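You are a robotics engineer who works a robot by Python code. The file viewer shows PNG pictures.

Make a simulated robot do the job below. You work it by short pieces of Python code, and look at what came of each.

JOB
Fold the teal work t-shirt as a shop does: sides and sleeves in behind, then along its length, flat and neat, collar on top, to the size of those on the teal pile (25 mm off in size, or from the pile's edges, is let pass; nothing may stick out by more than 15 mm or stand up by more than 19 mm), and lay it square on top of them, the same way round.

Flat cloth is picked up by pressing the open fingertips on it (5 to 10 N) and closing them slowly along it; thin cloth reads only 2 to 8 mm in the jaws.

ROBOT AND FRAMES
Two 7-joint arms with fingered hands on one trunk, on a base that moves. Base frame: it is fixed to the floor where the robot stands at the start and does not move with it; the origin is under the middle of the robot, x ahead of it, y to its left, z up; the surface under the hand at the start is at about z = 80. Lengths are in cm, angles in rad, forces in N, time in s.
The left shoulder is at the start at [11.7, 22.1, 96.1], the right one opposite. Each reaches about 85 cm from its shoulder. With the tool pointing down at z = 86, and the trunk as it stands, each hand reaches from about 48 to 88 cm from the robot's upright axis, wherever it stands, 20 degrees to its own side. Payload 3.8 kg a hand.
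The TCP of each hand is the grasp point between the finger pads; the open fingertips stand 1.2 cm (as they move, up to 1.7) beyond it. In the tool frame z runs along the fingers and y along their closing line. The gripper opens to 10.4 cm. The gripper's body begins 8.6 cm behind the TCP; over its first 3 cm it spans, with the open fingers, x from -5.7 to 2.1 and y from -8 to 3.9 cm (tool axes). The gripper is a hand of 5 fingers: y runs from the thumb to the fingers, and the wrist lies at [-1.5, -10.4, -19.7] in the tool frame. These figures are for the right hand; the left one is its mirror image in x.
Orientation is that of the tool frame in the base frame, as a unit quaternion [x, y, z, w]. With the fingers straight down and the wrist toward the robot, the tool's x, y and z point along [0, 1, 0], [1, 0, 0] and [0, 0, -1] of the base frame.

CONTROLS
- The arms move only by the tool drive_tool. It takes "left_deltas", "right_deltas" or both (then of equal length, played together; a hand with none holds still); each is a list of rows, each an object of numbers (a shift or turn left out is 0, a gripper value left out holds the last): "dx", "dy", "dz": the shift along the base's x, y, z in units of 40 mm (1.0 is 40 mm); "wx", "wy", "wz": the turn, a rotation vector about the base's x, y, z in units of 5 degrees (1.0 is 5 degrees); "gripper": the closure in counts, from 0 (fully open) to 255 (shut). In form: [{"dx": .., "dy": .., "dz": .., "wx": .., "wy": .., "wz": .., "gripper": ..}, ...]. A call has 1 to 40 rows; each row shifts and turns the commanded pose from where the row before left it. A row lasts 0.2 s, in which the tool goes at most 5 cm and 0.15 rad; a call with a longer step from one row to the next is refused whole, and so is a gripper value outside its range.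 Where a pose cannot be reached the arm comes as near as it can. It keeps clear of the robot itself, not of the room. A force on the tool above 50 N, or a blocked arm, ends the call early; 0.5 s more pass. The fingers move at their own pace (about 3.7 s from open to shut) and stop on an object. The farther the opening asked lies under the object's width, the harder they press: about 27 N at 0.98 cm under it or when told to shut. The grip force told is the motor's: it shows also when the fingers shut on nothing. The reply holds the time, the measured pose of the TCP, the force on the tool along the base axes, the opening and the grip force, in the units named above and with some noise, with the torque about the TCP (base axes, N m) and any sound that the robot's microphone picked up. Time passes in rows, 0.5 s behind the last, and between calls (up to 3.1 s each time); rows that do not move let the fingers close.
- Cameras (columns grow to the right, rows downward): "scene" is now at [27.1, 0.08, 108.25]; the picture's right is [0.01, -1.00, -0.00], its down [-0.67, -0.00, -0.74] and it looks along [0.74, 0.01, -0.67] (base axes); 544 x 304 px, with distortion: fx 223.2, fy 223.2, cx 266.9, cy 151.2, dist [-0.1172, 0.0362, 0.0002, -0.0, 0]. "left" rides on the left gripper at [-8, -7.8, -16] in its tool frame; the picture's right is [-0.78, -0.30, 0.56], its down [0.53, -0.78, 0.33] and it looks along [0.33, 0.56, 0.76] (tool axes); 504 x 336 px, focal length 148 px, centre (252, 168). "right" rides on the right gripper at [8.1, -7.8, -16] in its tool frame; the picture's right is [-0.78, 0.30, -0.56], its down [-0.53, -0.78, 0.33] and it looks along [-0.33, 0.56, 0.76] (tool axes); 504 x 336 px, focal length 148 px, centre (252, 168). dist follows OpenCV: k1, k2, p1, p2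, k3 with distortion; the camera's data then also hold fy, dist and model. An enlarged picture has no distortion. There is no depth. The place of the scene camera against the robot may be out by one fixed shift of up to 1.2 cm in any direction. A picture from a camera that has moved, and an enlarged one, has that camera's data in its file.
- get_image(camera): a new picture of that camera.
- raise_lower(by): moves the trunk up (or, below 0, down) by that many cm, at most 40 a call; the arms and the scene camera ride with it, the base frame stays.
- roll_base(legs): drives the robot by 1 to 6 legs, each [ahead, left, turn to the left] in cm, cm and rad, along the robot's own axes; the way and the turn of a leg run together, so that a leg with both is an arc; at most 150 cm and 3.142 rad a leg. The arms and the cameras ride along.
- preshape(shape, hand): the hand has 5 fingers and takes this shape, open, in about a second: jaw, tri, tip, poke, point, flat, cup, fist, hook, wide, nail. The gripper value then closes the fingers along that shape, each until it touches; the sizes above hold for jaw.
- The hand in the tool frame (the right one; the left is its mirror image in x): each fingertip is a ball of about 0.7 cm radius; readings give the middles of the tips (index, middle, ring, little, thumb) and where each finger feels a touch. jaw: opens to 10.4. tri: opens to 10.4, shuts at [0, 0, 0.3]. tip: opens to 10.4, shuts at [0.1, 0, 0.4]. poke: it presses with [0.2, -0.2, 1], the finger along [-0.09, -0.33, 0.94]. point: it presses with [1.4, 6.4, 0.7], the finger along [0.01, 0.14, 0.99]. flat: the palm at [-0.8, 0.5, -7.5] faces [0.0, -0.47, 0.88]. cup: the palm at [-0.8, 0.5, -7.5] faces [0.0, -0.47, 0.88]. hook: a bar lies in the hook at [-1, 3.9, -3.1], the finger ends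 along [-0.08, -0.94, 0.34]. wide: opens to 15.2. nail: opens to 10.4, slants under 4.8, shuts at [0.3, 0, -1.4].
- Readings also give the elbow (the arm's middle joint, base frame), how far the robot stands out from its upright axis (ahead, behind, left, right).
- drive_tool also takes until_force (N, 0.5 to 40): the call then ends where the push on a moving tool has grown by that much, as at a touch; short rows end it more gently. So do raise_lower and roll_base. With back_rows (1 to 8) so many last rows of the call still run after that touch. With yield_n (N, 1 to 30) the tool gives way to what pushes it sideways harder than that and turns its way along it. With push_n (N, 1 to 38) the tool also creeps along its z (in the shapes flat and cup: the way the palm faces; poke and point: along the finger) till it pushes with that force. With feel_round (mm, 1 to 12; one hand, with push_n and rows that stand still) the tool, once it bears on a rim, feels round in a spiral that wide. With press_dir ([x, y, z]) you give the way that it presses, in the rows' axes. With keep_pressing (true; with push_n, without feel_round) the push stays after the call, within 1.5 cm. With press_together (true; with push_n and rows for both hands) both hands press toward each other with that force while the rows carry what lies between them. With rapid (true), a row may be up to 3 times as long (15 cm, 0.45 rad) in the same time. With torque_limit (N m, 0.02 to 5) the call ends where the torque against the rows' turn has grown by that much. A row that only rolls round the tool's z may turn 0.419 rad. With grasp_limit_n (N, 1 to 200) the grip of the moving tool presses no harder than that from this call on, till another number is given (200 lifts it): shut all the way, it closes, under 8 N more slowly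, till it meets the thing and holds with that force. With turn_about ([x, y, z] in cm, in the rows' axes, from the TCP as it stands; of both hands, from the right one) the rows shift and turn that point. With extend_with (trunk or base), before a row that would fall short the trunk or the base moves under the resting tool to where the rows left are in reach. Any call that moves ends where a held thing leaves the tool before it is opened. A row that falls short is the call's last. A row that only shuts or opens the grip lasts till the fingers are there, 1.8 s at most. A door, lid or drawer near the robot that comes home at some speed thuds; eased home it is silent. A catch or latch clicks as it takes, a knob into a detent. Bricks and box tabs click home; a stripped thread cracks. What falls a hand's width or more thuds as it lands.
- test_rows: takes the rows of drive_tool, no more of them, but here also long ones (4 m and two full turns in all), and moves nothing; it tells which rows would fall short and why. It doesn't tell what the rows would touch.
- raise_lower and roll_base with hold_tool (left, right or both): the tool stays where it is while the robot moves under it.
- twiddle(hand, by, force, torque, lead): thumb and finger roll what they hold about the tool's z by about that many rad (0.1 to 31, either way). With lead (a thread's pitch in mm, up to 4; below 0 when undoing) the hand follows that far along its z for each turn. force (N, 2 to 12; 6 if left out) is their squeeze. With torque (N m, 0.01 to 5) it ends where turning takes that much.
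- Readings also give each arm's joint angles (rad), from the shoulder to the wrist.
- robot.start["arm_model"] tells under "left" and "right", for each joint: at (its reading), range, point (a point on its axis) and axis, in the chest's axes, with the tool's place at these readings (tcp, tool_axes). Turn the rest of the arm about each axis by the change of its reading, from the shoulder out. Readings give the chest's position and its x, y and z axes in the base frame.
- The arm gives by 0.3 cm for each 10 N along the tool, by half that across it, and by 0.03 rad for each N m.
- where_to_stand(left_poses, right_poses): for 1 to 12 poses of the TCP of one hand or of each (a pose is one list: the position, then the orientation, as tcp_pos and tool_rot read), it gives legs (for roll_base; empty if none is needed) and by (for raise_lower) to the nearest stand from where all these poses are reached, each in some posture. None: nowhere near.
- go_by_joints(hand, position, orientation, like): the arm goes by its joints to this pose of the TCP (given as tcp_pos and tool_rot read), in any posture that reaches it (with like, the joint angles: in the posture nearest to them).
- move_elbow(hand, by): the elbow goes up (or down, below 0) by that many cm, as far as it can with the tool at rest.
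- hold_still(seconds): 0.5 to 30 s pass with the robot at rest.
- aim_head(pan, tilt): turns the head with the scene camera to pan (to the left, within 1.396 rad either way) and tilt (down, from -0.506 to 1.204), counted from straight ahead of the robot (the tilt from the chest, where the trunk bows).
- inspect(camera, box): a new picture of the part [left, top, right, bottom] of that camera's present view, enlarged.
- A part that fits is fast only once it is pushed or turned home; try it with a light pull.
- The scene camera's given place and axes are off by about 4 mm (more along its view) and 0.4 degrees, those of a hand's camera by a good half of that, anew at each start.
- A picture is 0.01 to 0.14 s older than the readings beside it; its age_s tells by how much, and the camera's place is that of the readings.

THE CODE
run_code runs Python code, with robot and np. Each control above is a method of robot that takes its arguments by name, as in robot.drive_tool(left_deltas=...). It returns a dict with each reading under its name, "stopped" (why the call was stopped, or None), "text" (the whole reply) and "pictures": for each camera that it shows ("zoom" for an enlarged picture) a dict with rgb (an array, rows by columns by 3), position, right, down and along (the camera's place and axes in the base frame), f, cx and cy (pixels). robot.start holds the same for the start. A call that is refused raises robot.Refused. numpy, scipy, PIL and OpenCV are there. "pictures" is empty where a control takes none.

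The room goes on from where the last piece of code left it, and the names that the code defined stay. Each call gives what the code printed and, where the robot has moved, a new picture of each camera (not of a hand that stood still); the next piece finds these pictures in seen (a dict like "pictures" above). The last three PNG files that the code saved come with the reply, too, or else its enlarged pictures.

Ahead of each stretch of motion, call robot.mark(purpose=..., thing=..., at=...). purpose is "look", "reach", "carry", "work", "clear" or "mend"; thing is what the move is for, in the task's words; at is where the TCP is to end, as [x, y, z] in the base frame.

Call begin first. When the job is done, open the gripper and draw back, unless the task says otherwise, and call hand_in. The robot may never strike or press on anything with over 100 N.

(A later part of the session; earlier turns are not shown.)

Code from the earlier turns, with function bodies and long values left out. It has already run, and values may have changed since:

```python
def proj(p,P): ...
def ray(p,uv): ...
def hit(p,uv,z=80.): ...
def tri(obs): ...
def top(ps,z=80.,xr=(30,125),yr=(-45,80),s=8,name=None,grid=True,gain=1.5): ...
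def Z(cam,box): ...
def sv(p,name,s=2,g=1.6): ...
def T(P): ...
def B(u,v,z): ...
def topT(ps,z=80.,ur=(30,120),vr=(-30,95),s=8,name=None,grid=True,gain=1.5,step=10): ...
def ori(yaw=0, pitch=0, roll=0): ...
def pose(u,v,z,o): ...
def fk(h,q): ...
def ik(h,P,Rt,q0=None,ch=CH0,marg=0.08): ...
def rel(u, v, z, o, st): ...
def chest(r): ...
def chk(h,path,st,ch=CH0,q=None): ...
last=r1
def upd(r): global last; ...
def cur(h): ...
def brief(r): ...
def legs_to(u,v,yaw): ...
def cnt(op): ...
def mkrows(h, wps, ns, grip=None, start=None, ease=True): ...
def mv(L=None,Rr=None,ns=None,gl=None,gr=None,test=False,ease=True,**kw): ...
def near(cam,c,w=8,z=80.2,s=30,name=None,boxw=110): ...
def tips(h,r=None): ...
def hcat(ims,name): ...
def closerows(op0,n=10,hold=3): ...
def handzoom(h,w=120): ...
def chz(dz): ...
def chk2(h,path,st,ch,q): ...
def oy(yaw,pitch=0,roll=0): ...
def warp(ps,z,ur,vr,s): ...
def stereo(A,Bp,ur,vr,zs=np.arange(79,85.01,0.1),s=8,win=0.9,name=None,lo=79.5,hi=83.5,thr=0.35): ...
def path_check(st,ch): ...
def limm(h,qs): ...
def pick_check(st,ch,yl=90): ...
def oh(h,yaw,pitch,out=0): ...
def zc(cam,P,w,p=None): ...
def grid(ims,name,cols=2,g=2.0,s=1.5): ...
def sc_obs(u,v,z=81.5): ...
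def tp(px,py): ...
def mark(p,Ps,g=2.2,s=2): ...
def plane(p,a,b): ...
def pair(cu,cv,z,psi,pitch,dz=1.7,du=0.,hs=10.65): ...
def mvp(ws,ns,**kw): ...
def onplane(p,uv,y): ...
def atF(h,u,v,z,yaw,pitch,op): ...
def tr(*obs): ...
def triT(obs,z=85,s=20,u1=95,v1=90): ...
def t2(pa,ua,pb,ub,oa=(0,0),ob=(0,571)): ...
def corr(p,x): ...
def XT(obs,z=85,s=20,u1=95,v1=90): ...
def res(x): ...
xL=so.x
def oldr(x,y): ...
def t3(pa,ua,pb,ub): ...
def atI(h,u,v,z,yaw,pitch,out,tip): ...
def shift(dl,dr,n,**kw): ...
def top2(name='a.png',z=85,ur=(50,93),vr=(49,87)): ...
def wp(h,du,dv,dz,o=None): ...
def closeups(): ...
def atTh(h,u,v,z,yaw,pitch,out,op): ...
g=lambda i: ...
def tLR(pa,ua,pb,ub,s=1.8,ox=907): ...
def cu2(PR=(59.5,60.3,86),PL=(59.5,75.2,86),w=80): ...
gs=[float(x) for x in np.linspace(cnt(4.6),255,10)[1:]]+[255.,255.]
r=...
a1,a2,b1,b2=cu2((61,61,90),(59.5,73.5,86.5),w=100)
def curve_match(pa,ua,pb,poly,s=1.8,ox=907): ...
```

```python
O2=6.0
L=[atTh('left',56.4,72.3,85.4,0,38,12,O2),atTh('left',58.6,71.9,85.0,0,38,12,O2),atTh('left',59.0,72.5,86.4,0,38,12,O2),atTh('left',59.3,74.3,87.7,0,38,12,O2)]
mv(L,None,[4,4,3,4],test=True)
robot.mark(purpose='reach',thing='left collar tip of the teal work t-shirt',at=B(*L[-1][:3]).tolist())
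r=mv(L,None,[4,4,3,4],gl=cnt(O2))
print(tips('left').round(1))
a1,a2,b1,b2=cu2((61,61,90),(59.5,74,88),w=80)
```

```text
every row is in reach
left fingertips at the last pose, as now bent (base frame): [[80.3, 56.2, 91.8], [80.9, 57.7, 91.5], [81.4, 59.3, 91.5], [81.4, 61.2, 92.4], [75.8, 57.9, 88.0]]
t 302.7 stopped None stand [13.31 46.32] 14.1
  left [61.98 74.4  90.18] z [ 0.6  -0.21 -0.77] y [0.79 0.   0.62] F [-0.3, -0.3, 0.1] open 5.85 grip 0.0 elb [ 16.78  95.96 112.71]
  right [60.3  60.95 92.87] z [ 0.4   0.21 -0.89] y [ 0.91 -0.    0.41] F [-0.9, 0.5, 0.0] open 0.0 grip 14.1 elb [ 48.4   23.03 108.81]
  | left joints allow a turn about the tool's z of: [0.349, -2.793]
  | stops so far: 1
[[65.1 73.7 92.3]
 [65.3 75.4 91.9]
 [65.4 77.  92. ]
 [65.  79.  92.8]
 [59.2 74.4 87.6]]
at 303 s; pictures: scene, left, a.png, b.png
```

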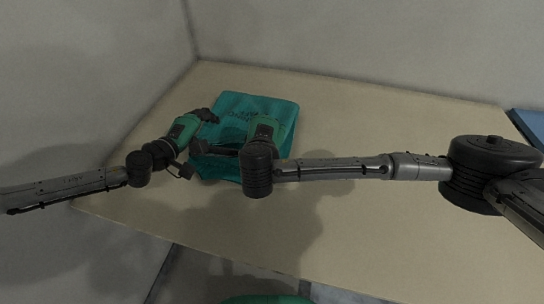

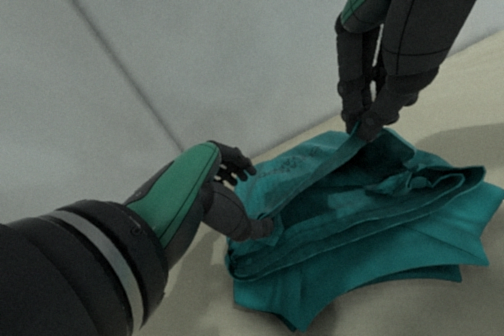

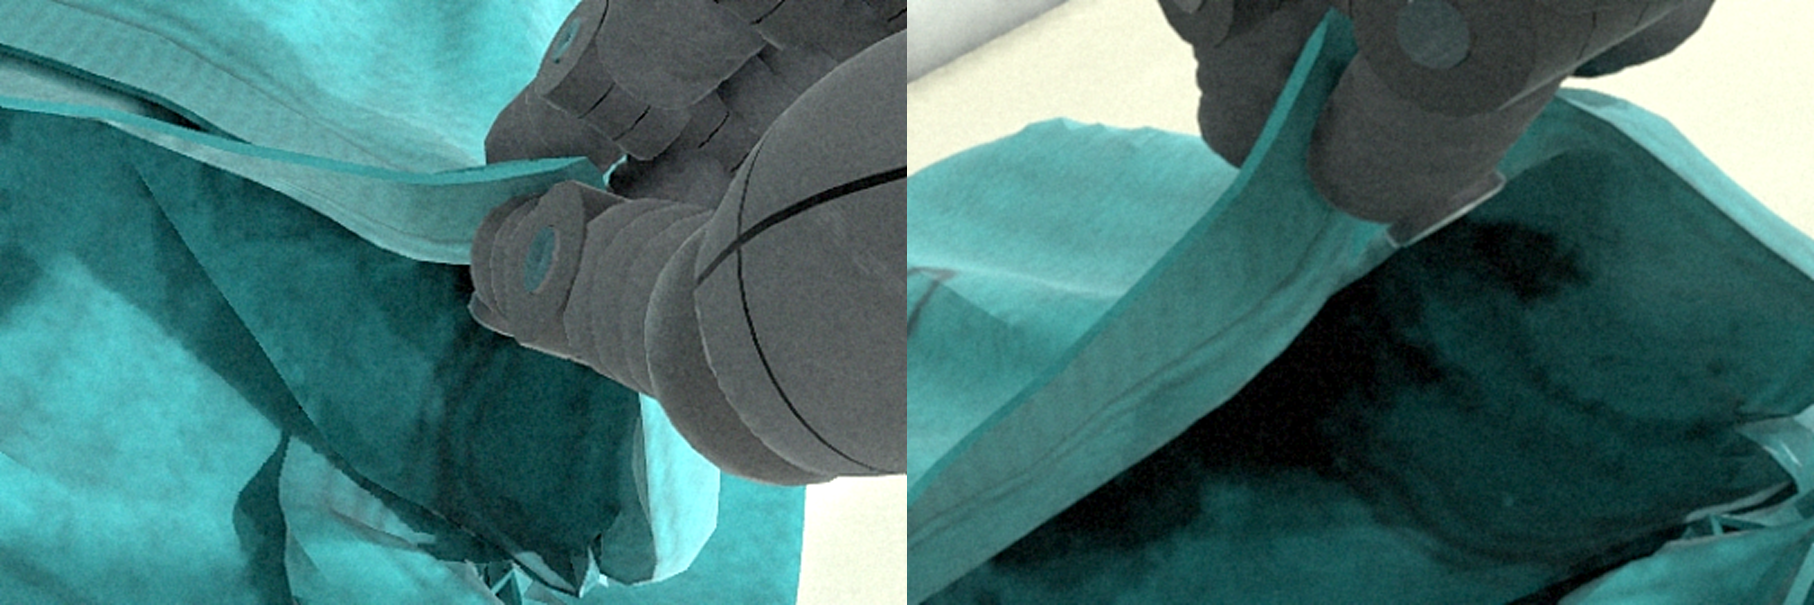

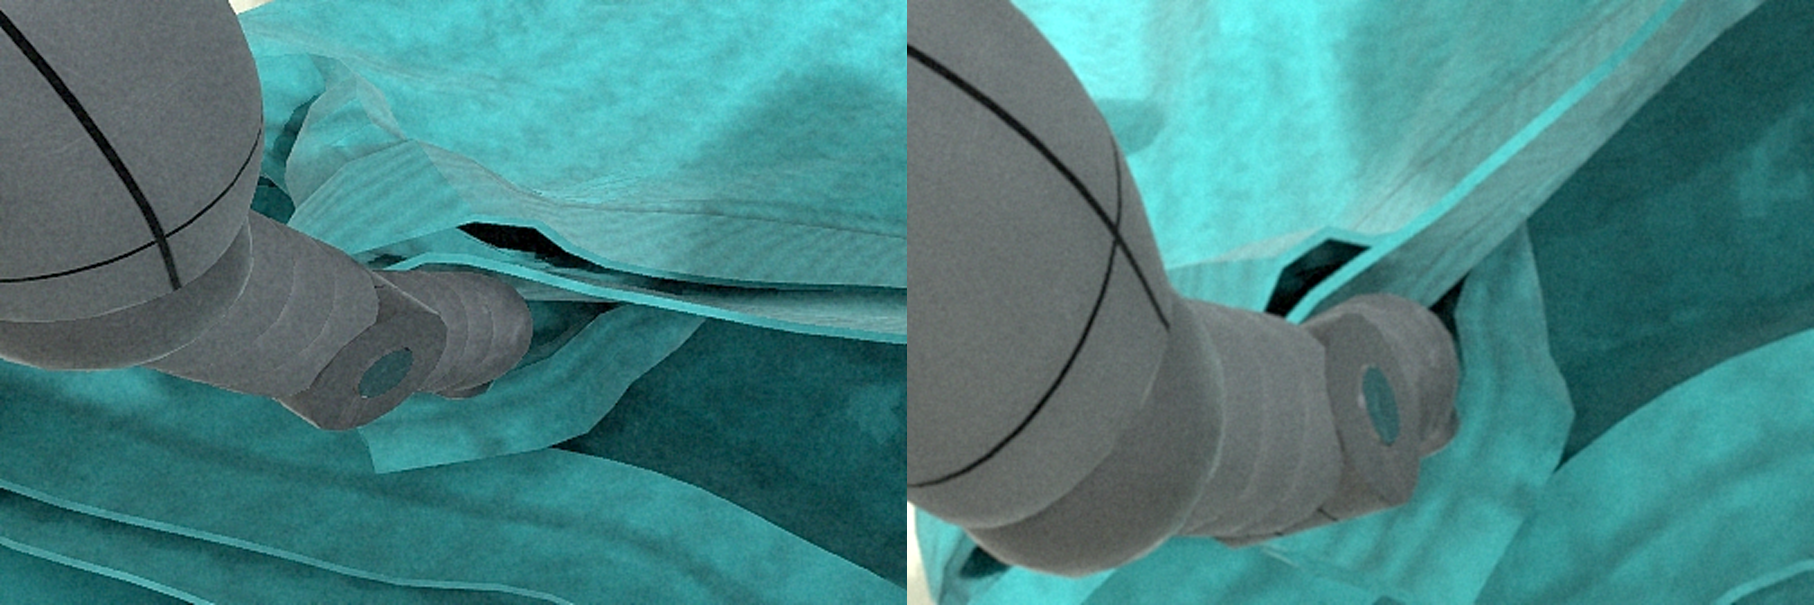

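```python
gs=[cnt(5.85)]*2+[float(x) for x in np.linspace(cnt(5.85),255,12)[1:]]+[255.,255.]
r=mv([wp('left',1.0,0.7,-0.1),wp('left',-1.1,0.8,-1.7),wp('left',-1.1,0.8,-1.7)],None,[3,10,2],gl=lambda i:gs[i],grasp_limit_n=14)
print(last['left_fingertips'])
a1,a2,b1,b2=cu2((62,58,86),(60.5,75,88),w=80)
```

```text
t 306.2 stopped None stand [13.31 46.32] 14.1
  left [60.92 75.08 88.47] z [ 0.6  -0.21 -0.77] y [0.79 0.   0.62] F [0.0, -0.2, 0.1] open 0.62 grip 13.6 elb [ 16.15  96.02 112.31]
  right [60.3  60.95 92.87] z [ 0.4   0.21 -0.89] y [ 0.91 -0.    0.41] F [-0.8, 0.6, 0.1] open 0.0 grip 13.9 elb [ 48.4   23.03 108.81]
  | left_mean force: [-0.04, -0.16, 0.13]
  | right_mean force: [-0.89, 0.39, 0.1]
  | left joints allow a turn about the tool's z of: [0.175, -2.967]
  | stops so far: 1
[[-0.6, 0.76, 0.31], [1.27, 0.92, 0.3], [2.66, 0.38, 0.05], [4.19, 0.58, -1.15], [-0.11, -0.59, 0.13]]
at 306 s; pictures: scene, left, a.png, b.png
```

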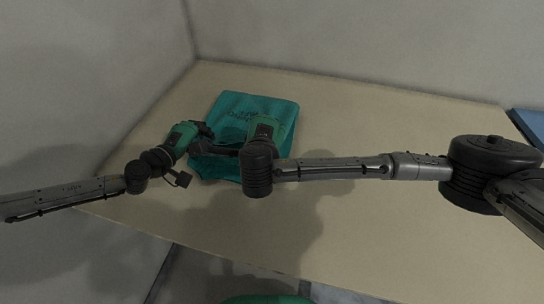

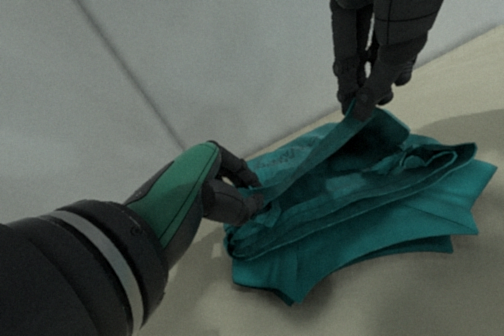

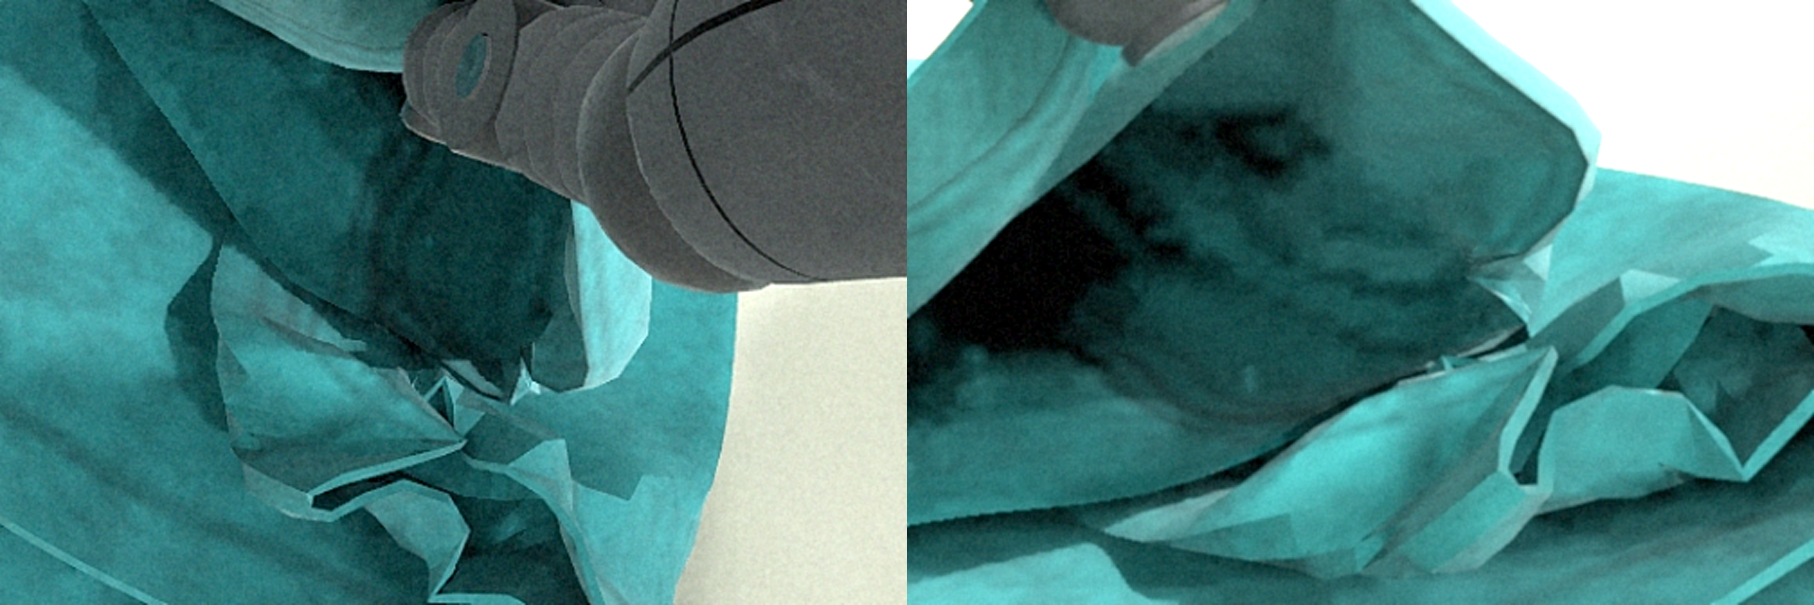

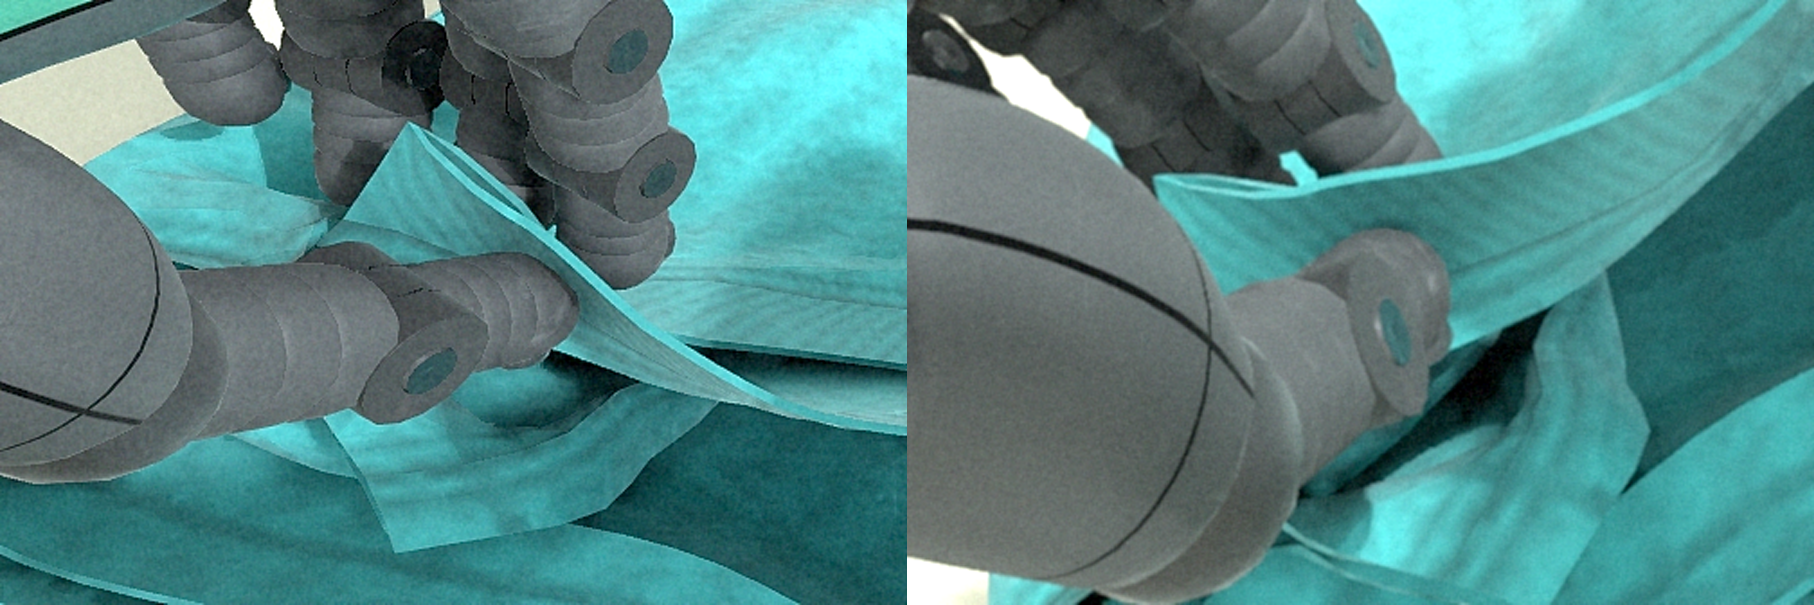

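```python
L=[(62.5,75.0,92.8,oh('left',0,22,12)),(70,75.0,94.5,oh('left',0,-8,12))]
Rr=[(62.8,61.0,94.0,oh('right',0,16,12)),(69.6,61.0,95.0,oh('right',0,-8,12))]
mv(L,Rr,[5,7],test=True)
for h,w in (('left',L[-1]),('right',Rr[-1])): print(T(B(*w[:3])+w[3].apply([-8 if h=='left' else 8.1,-7.8,-16])).round(1))
robot.mark(purpose='work',thing='turn back the collar of the teal work t-shirt',at=B(*L[-1][:3]).tolist())
r=mv(L,Rr,[5,7])
p=Z('scene',[170,110,310,195]); sv(p,'ov.png',g=1.9)
```

```text
every row is in reach
left fingertips at the last pose, as now bent (base frame): [[86.5, 55.4, 94.2], [87.0, 57.1, 93.8], [86.8, 58.7, 93.9], [87.5, 60.3, 94.7], [85.3, 56.2, 94.5]]
right fingertips at the last pose, as now bent (base frame): [[82.8, 42.9, 94.4], [81.9, 41.6, 94.3], [81.3, 40.0, 94.4], [81.3, 38.2, 95.2], [81.4, 42.8, 94.6]]
[ 64.7  70.5 112.7]
[ 64.3  65.6 113.2]
t 309.3 stopped None stand [13.31 46.32] 14.1
  left [69.92 75.02 94.54] z [-0.13 -0.2  -0.97] y [ 0.99  0.   -0.14] F [-0.2, -0.1, -0.1] open 0.6 grip 13.9 elb [ 31.76  89.13 124.  ]
  right [69.62 61.   94.94] z [-0.13  0.21 -0.97] y [ 0.99 -0.   -0.14] F [0.4, -0.2, 0.4] open 0.0 grip 14.1 elb [ 49.86  25.01 112.32]
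  | left joints allow a turn about the tool's z of: [1.047, -1.571]
  | right joints allow a turn about the tool's z of: [1.222, -2.094]
  | stops so far: 1
at 309 s; pictures: scene, right, left, ov.png
```

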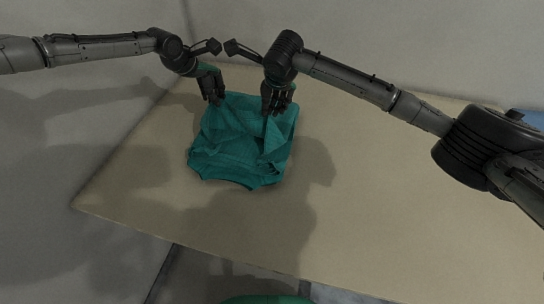

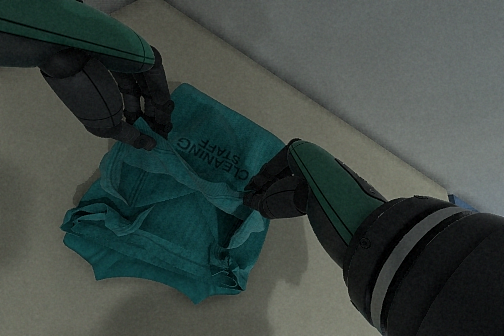

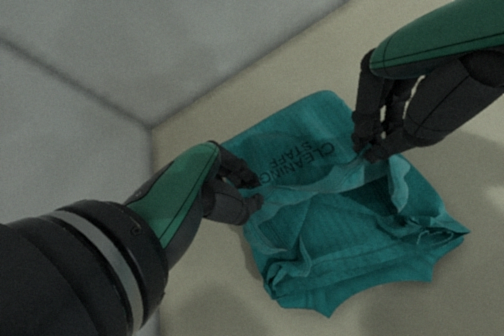

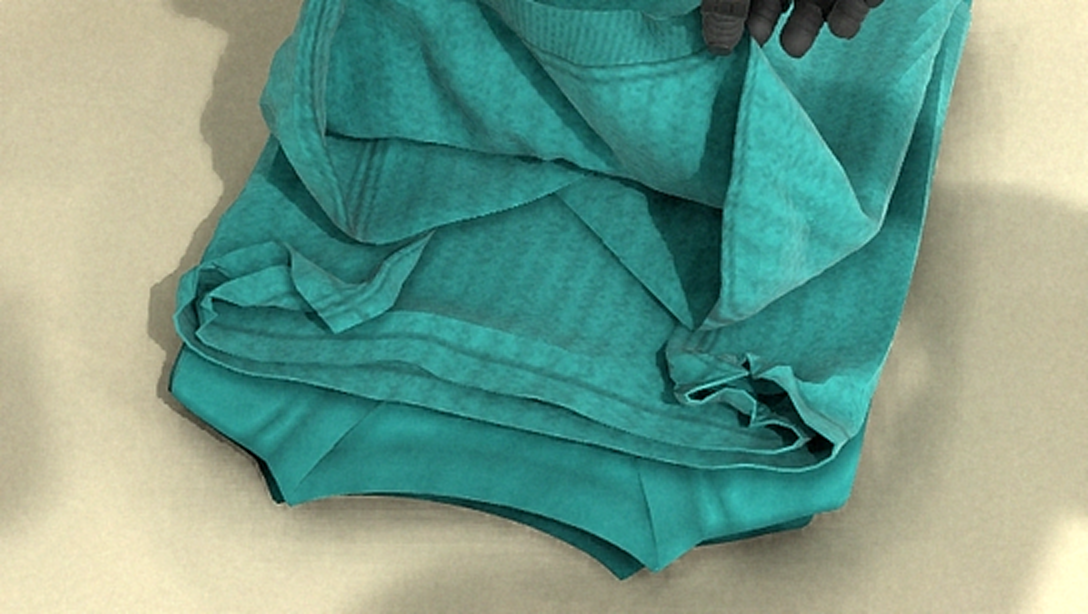

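```python
r=upd(robot.hold_still(seconds=0.5)); brief(r)
pr=robot.get_image(camera='right')['pictures']['right']; pl=robot.get_image(camera='left')['pictures']['left']
sR=zc('scene',(62,58,85.5),50); sL=zc('scene',(62,76.5,85.5),50)
rR=zc('right',(62,58,85.5),80,pr); rL=zc('right',(62,76.5,85.5),90,pr)
lR=corr(zc('left',(62,58,85.5),90,pl),xL); lL=corr(zc('left',(62,76.5,85.5),80,pl),xL)
grid([sR,rR,lR],'a.png',cols=2,s=1.7,g=1.9); grid([sL,rL,lL],'b.png',cols=2,s=1.7,g=1.9)
p=Z('scene',[160,75,330,195]); sv(p,'ov.png',g=1.9)
```

```text
t 309.9 stopped None stand [13.31 46.32] 14.1
  left [69.95 75.04 94.55] z [-0.13 -0.2  -0.97] y [ 0.99  0.   -0.13] F [0.0, -0.1, -0.1] open 0.6 grip 14.0 elb [ 31.76  89.13 124.  ]
  right [69.62 61.03 94.95] z [-0.13  0.21 -0.97] y [ 0.99 -0.   -0.14] F [0.2, 0.2, 0.3] open 0.0 grip 14.4 elb [ 49.86  25.01 112.32]
  | left_mean force: [-0.09, -0.13, -0.12]
  | right_mean force: [0.12, 0.0, 0.25]
  | stops so far: 1
at 310 s; pictures: scene, a.png, b.png, ov.png
```

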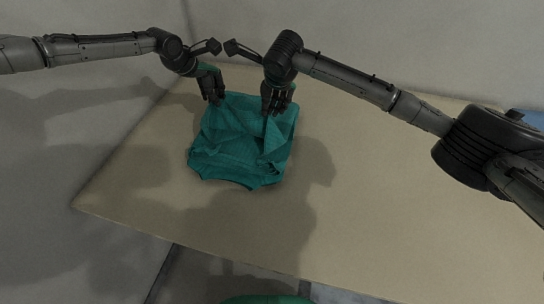

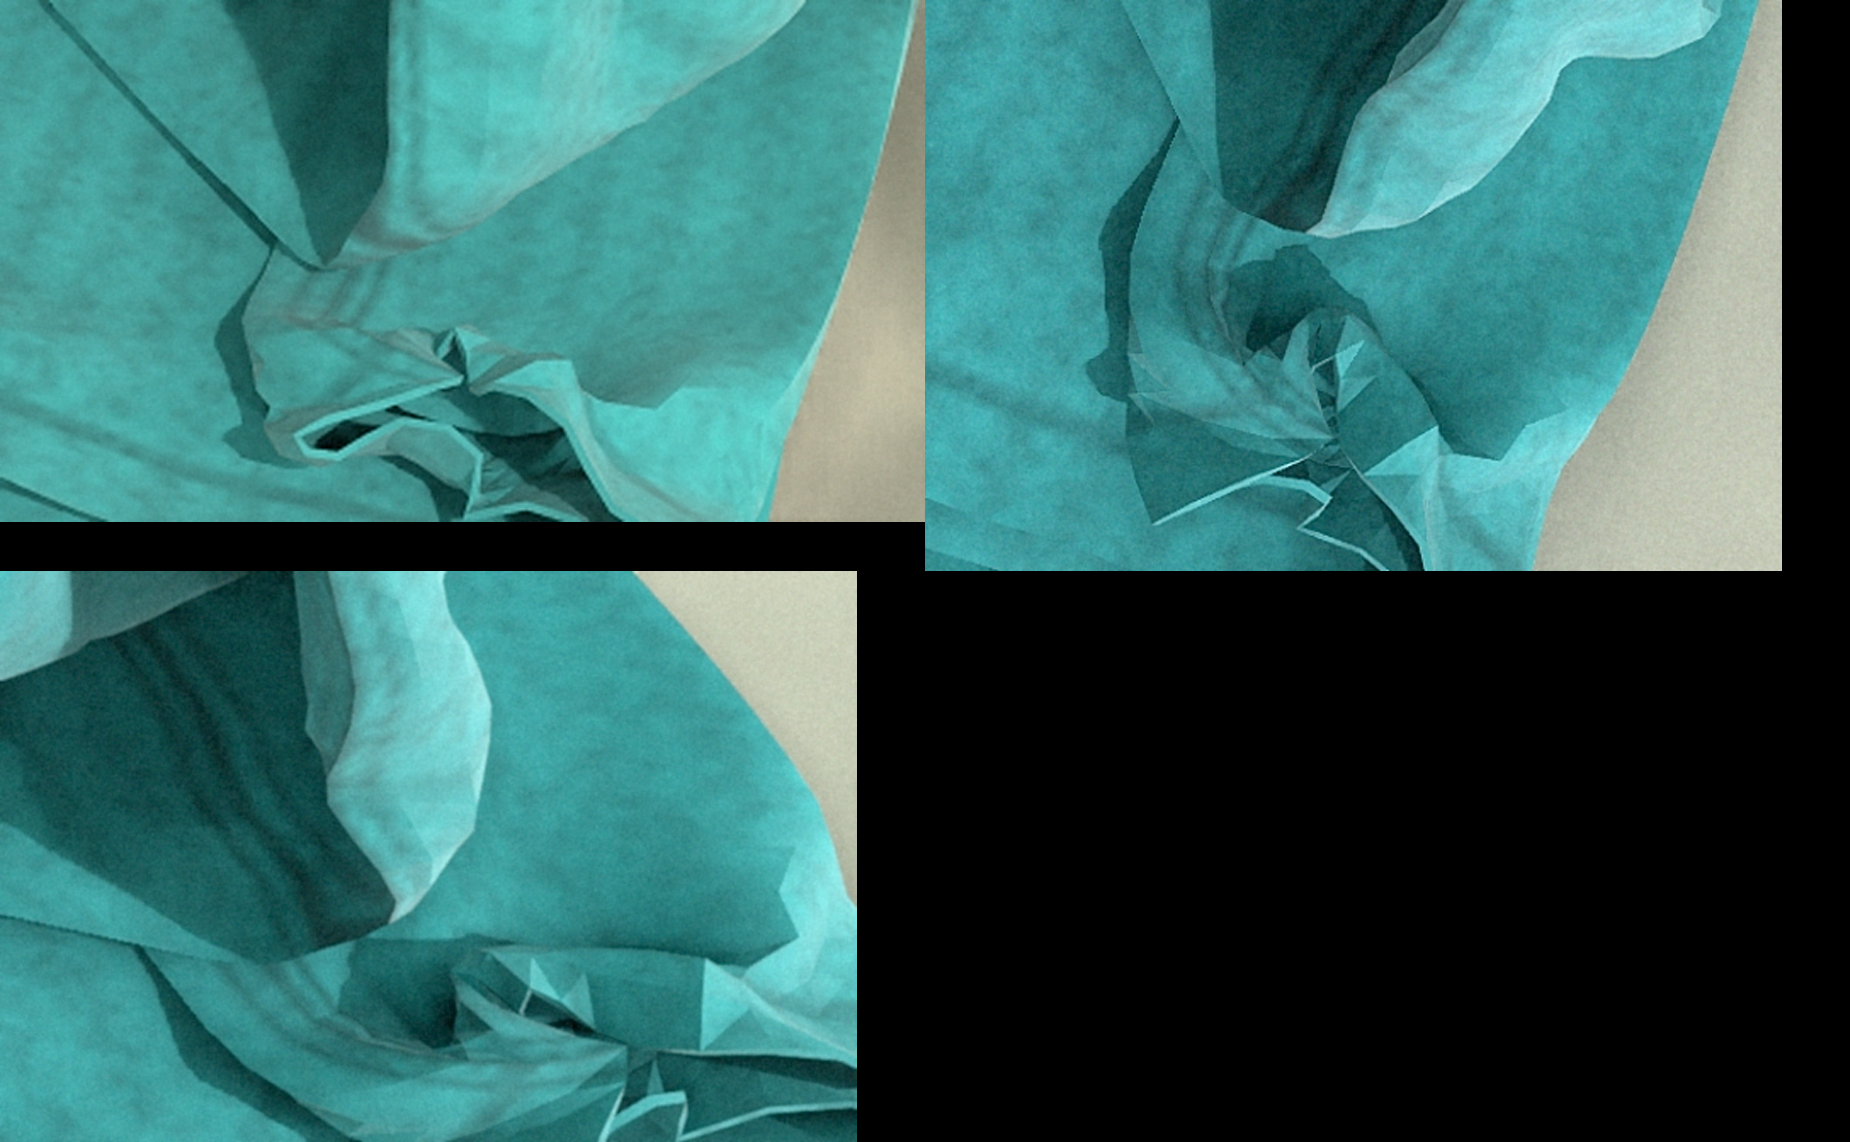

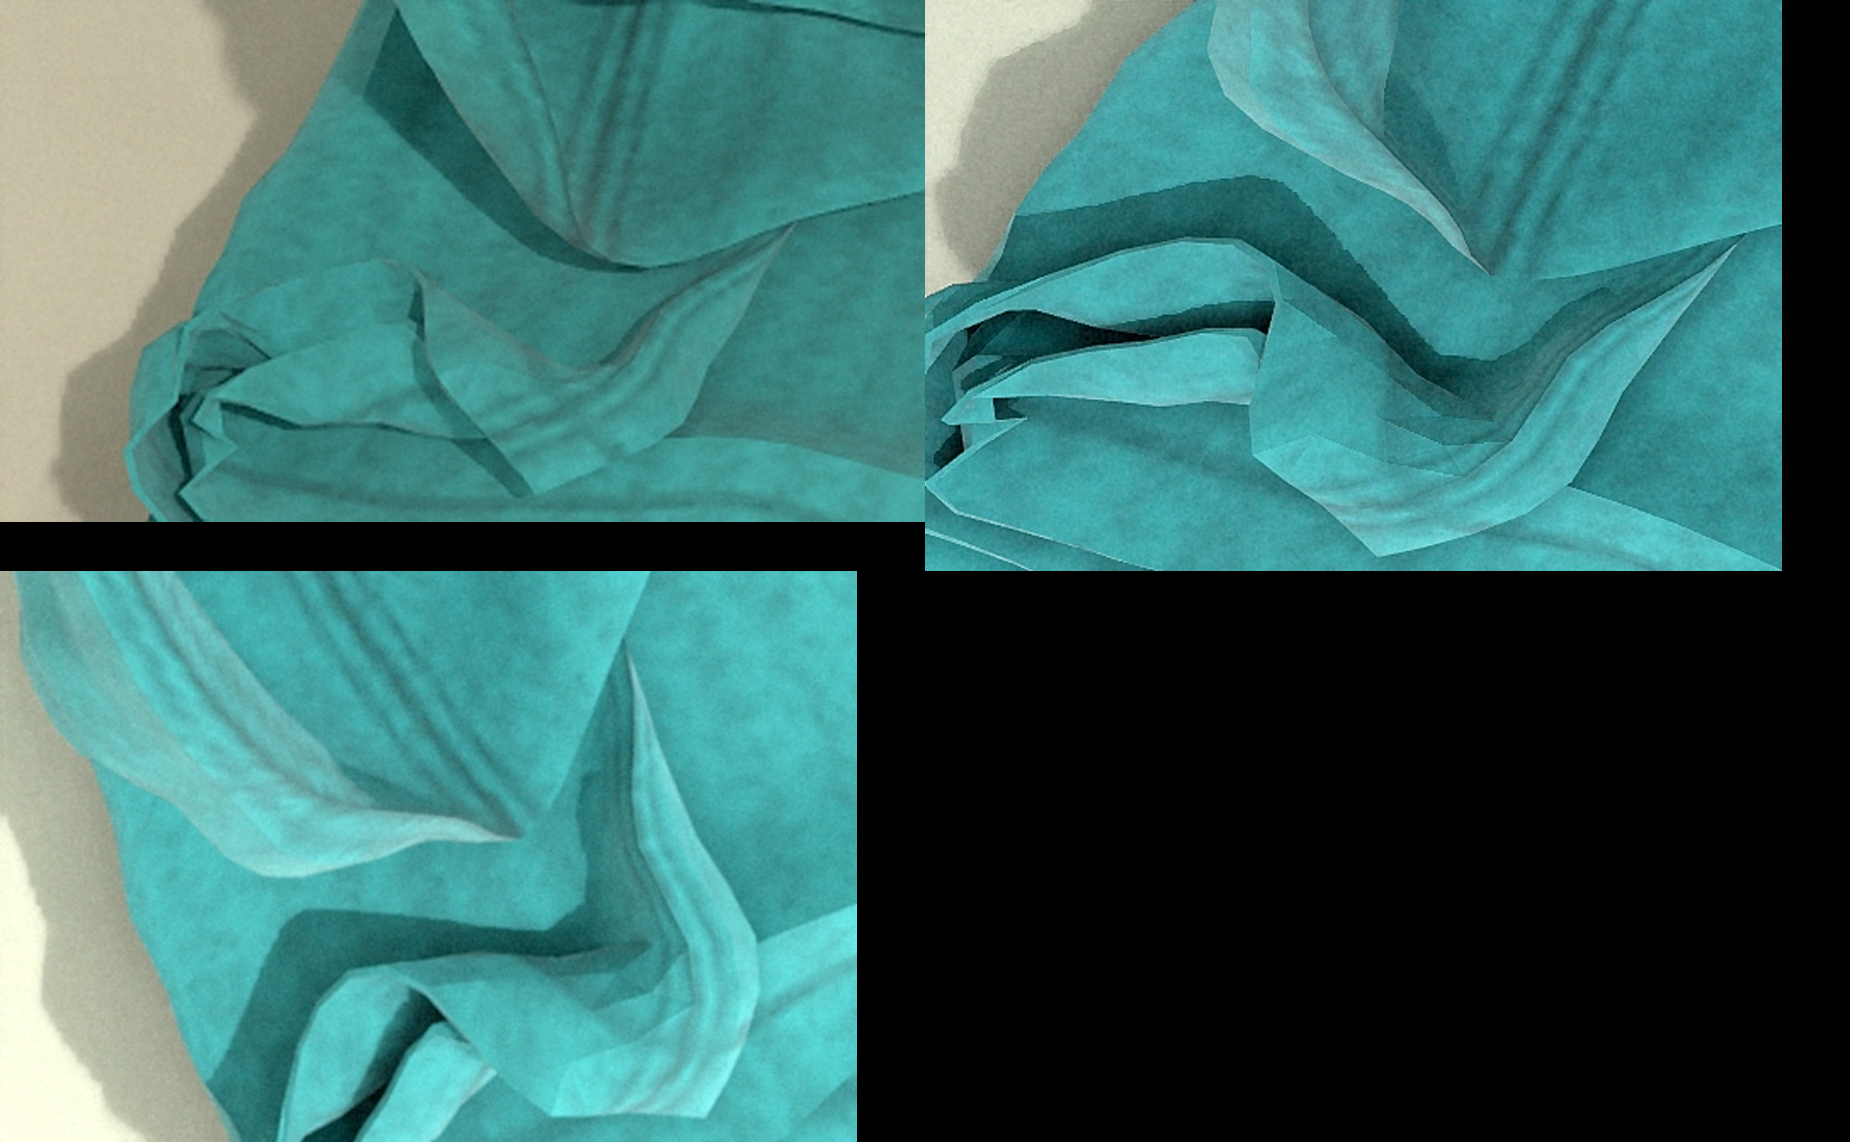

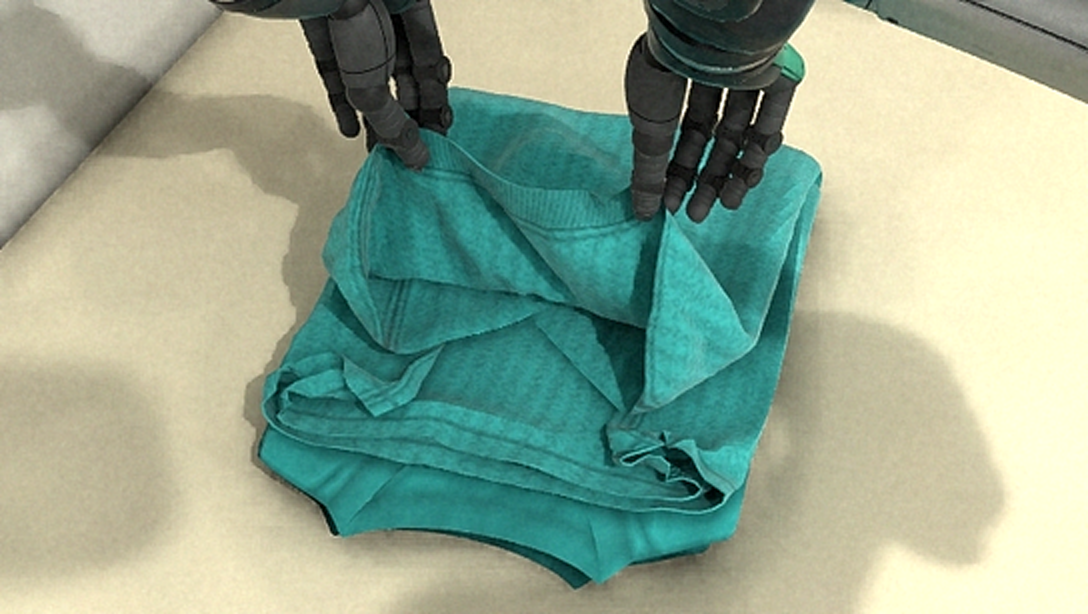

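```python
L=[(74.5,75.0,92.3,oh('left',0,-18,12)),(77.3,75.0,88.6,oh('left',0,-24,12))]
Rr=[(74.3,60.8,92.6,oh('right',0,-20,12)),(77.3,60.6,88.6,oh('right',0,-30,12))]
mv(L,Rr,[4,5],test=True)
s=1.7
def tSR(pa,ua,pb,ub): return t3(pa,np.array(ua)/s,pb,(np.array(ub)-[925,0])/s)
print('R corner in',tSR(sR,(300,440),rR,(1155,523)))
print('R hem top',tSR(sR,(463,380),rR,(1337,445)))
print('R pleat back',tSR(sR,(455,330),rR,(1330,315)))
print('R L2 outer',tSR(sR,(570,365),rR,(1437,430)))
print('R armhole',tSR(sR,(322,265),rR,(1310,233)),tSR(sR,(272,245),rR,(1180,120)))
print('L corner in',tSR(sL,(533,493),rL,(1380,555)))
print('L top',tSR(sL,(415,275),rL,(1275,270)))
print('L edge',tSR(sL,(685,425),rL,(1570,485)),tSR(sL,(793,225),rL,(1742,235)))
print('L armhole',tSR(sL,(610,262),rL,(1492,273)))
print('L L1 top',tSR(sL,(405,322),rL,(1255,330)))
```

```text
left hand would fall short: row 6, 7, 8, 9 (row 6: the arm is stretched; short by 1.3 cm and 0.017 rad; the last pose is in reach with the trunk moved by -10.0 cm; with extend_with the robot looks for a place from which the rows are in reach)
right hand would fall short: row 8, 9 (row 8: the arm is stretched; short by 0.7 cm and 0.035 rad; the last pose is in reach with the trunk moved by -5.0 cm; with extend_with the robot looks for a place from which the rows are in reach)
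left fingertips at the last pose, as now bent (base frame): [[93.5, 53.6, 88.1], [93.8, 55.4, 87.7], [93.8, 56.9, 87.9], [94.7, 58.5, 88.6], [92.4, 54.4, 88.7]]
right fingertips at the last pose, as now bent (base frame): [[89.9, 40.7, 87.9], [89.1, 39.4, 87.9], [88.5, 37.8, 88.1], [88.7, 36.0, 88.7], [88.8, 40.5, 88.7]]
R corner in (array([58.4, 59.7, 85.8]), [2.3, 2.3])
R hem top (array([60.1, 57.6, 85.9]), [4.8, 4.7])
R pleat back (array([61.5, 58.2, 85. ]), [2.5, 2.4])
R L2 outer (array([60.7, 56.2, 85.9]), [4.0, 3.8])
R armhole (array([62.2, 59.7, 85.6]), [29.4, 29.1]) (array([63.2, 61.4, 84. ]), [3.4, 3.2])
L corner in (array([58.8, 74.3, 84.6]), [0.9, 1.0])
L top (array([61.9, 77.6, 85.5]), [2.0, 2.7])
L edge (array([60.6, 72.5, 84.7]), [0.8, 1.0]) (array([64.8, 72.4, 84.9]), [2.1, 2.4])
L armhole (array([63. , 74.9, 85.4]), [8.8, 10.7])
L L1 top (array([61. , 77.4, 85.3]), [0.8, 1.0])
at 310 s; pictures: scene
```

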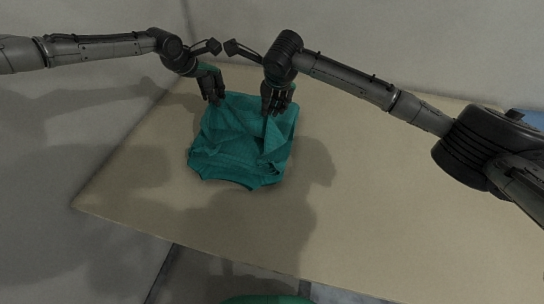

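```python
L=[(74.3,75.0,92.5,oh('left',0,-9,12)),(77.3,75.0,88.4,oh('left',0,-11,12))]
Rr=[(74.2,60.8,92.8,oh('right',0,-14,12)),(77.3,60.6,88.4,oh('right',0,-18,12))]
t=robot.test_rows(left_deltas=mkrows('left',L,[4,5]),right_deltas=mkrows('right',Rr,[4,5]))['text']; print(t.split('\n')[0])
if t.startswith('every row'):
    robot.mark(purpose='work',thing='turn back the collar of the teal work t-shirt',at=B(*L[-1][:3]).tolist())
    r=mv(L,Rr,[4,5])
    p=Z('scene',[160,75,330,195]); sv(p,'ov.png',g=1.9)
else: print(t)
```

```text
every row is in reach
t 312.2 stopped None stand [13.31 46.32] 14.1
  left [77.35 75.02 88.36] z [-0.18 -0.21 -0.96] y [ 0.98 -0.   -0.18] F [-0.3, 0.0, 0.1] open 0.62 grip 14.1 elb [ 38.6   77.23 116.09]
  right [77.23 60.58 88.43] z [-0.3   0.21 -0.93] y [ 0.95 -0.   -0.31] F [0.5, -0.2, 0.4] open 0.0 grip 13.8 elb [ 48.97  32.83 112.48]
  | left joints allow a turn about the tool's z of: [0.0, -0.524]
  | right joints allow a turn about the tool's z of: [0.349, -0.873]
  | stops so far: 1
at 312 s; pictures: scene, right, left, ov.png
```

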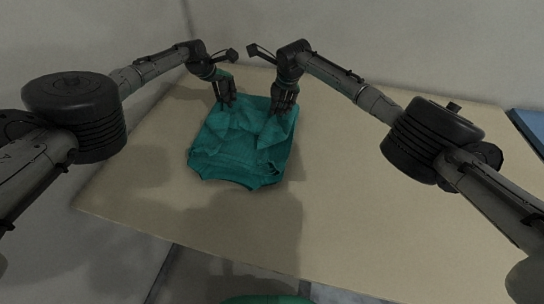

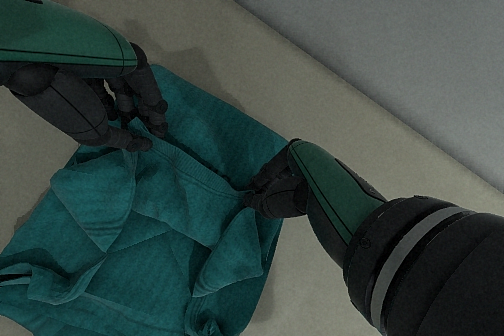

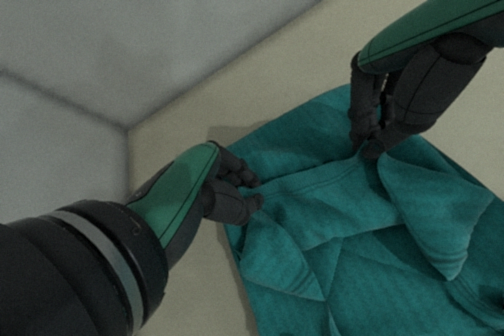

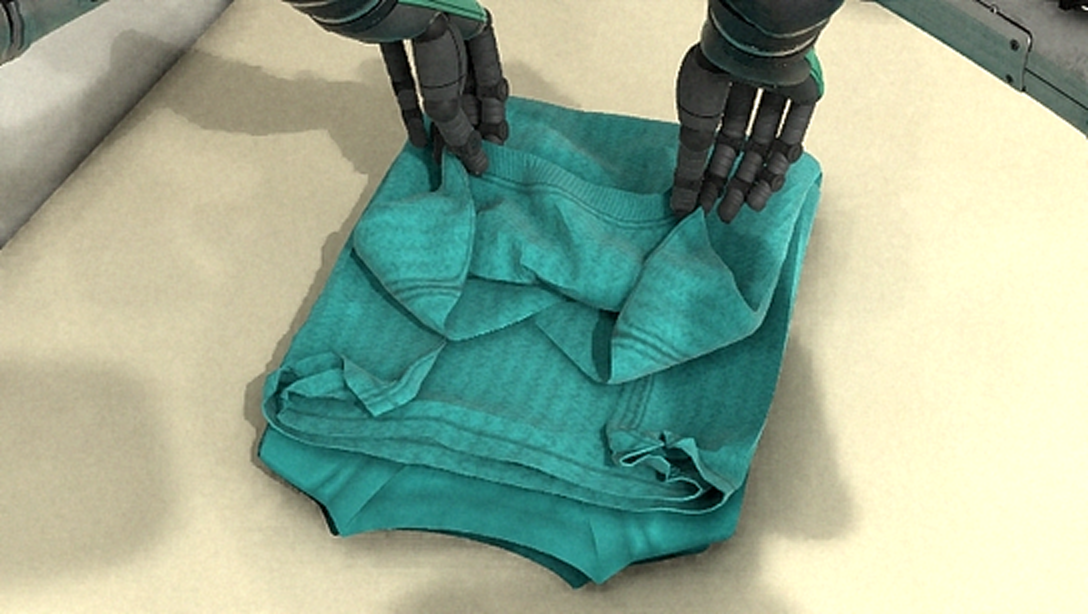

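```python
robot.mark(purpose='clear',thing='collar of the teal work t-shirt',at=last['left_tcp_pos'])
gs=[float(x) for x in np.linspace(255,cnt(3.0),7)[1:]]
r=upd(robot.drive_tool(left_deltas=[{'gripper':g} for g in gs],right_deltas=[{'gripper':g} for g in gs])); brief(r)
p=Z('scene',[160,75,330,195]); sv(p,'ov.png',g=1.9)
a1,a2,b1,b2=cu2((77,60.6,88),(77,75,88),w=80)
```

```text
t 315.4 stopped None stand [13.31 46.32] 14.1
  left [77.38 75.02 88.43] z [-0.19 -0.21 -0.96] y [ 0.98 -0.   -0.19] F [0.1, -0.2, -0.1] open 3.02 grip 0.0 elb [ 38.9   76.38 116.  ]
  right [77.23 60.56 88.4 ] z [-0.3   0.21 -0.93] y [ 0.95 -0.   -0.31] F [0.7, 0.1, 0.4] open 2.81 grip 0.0 elb [ 48.97  32.83 112.48]
  | left_mean force: [-0.02, -0.14, -0.04]
  | right_mean force: [0.65, 0.03, 0.32]
  | left joints allow a turn about the tool's z of: [0.0, -0.524]
  | right joints allow a turn about the tool's z of: [0.349, -0.873]
  | stops so far: 1
at 316 s; pictures: scene, right, left, ov.png, a.png, b.png
```

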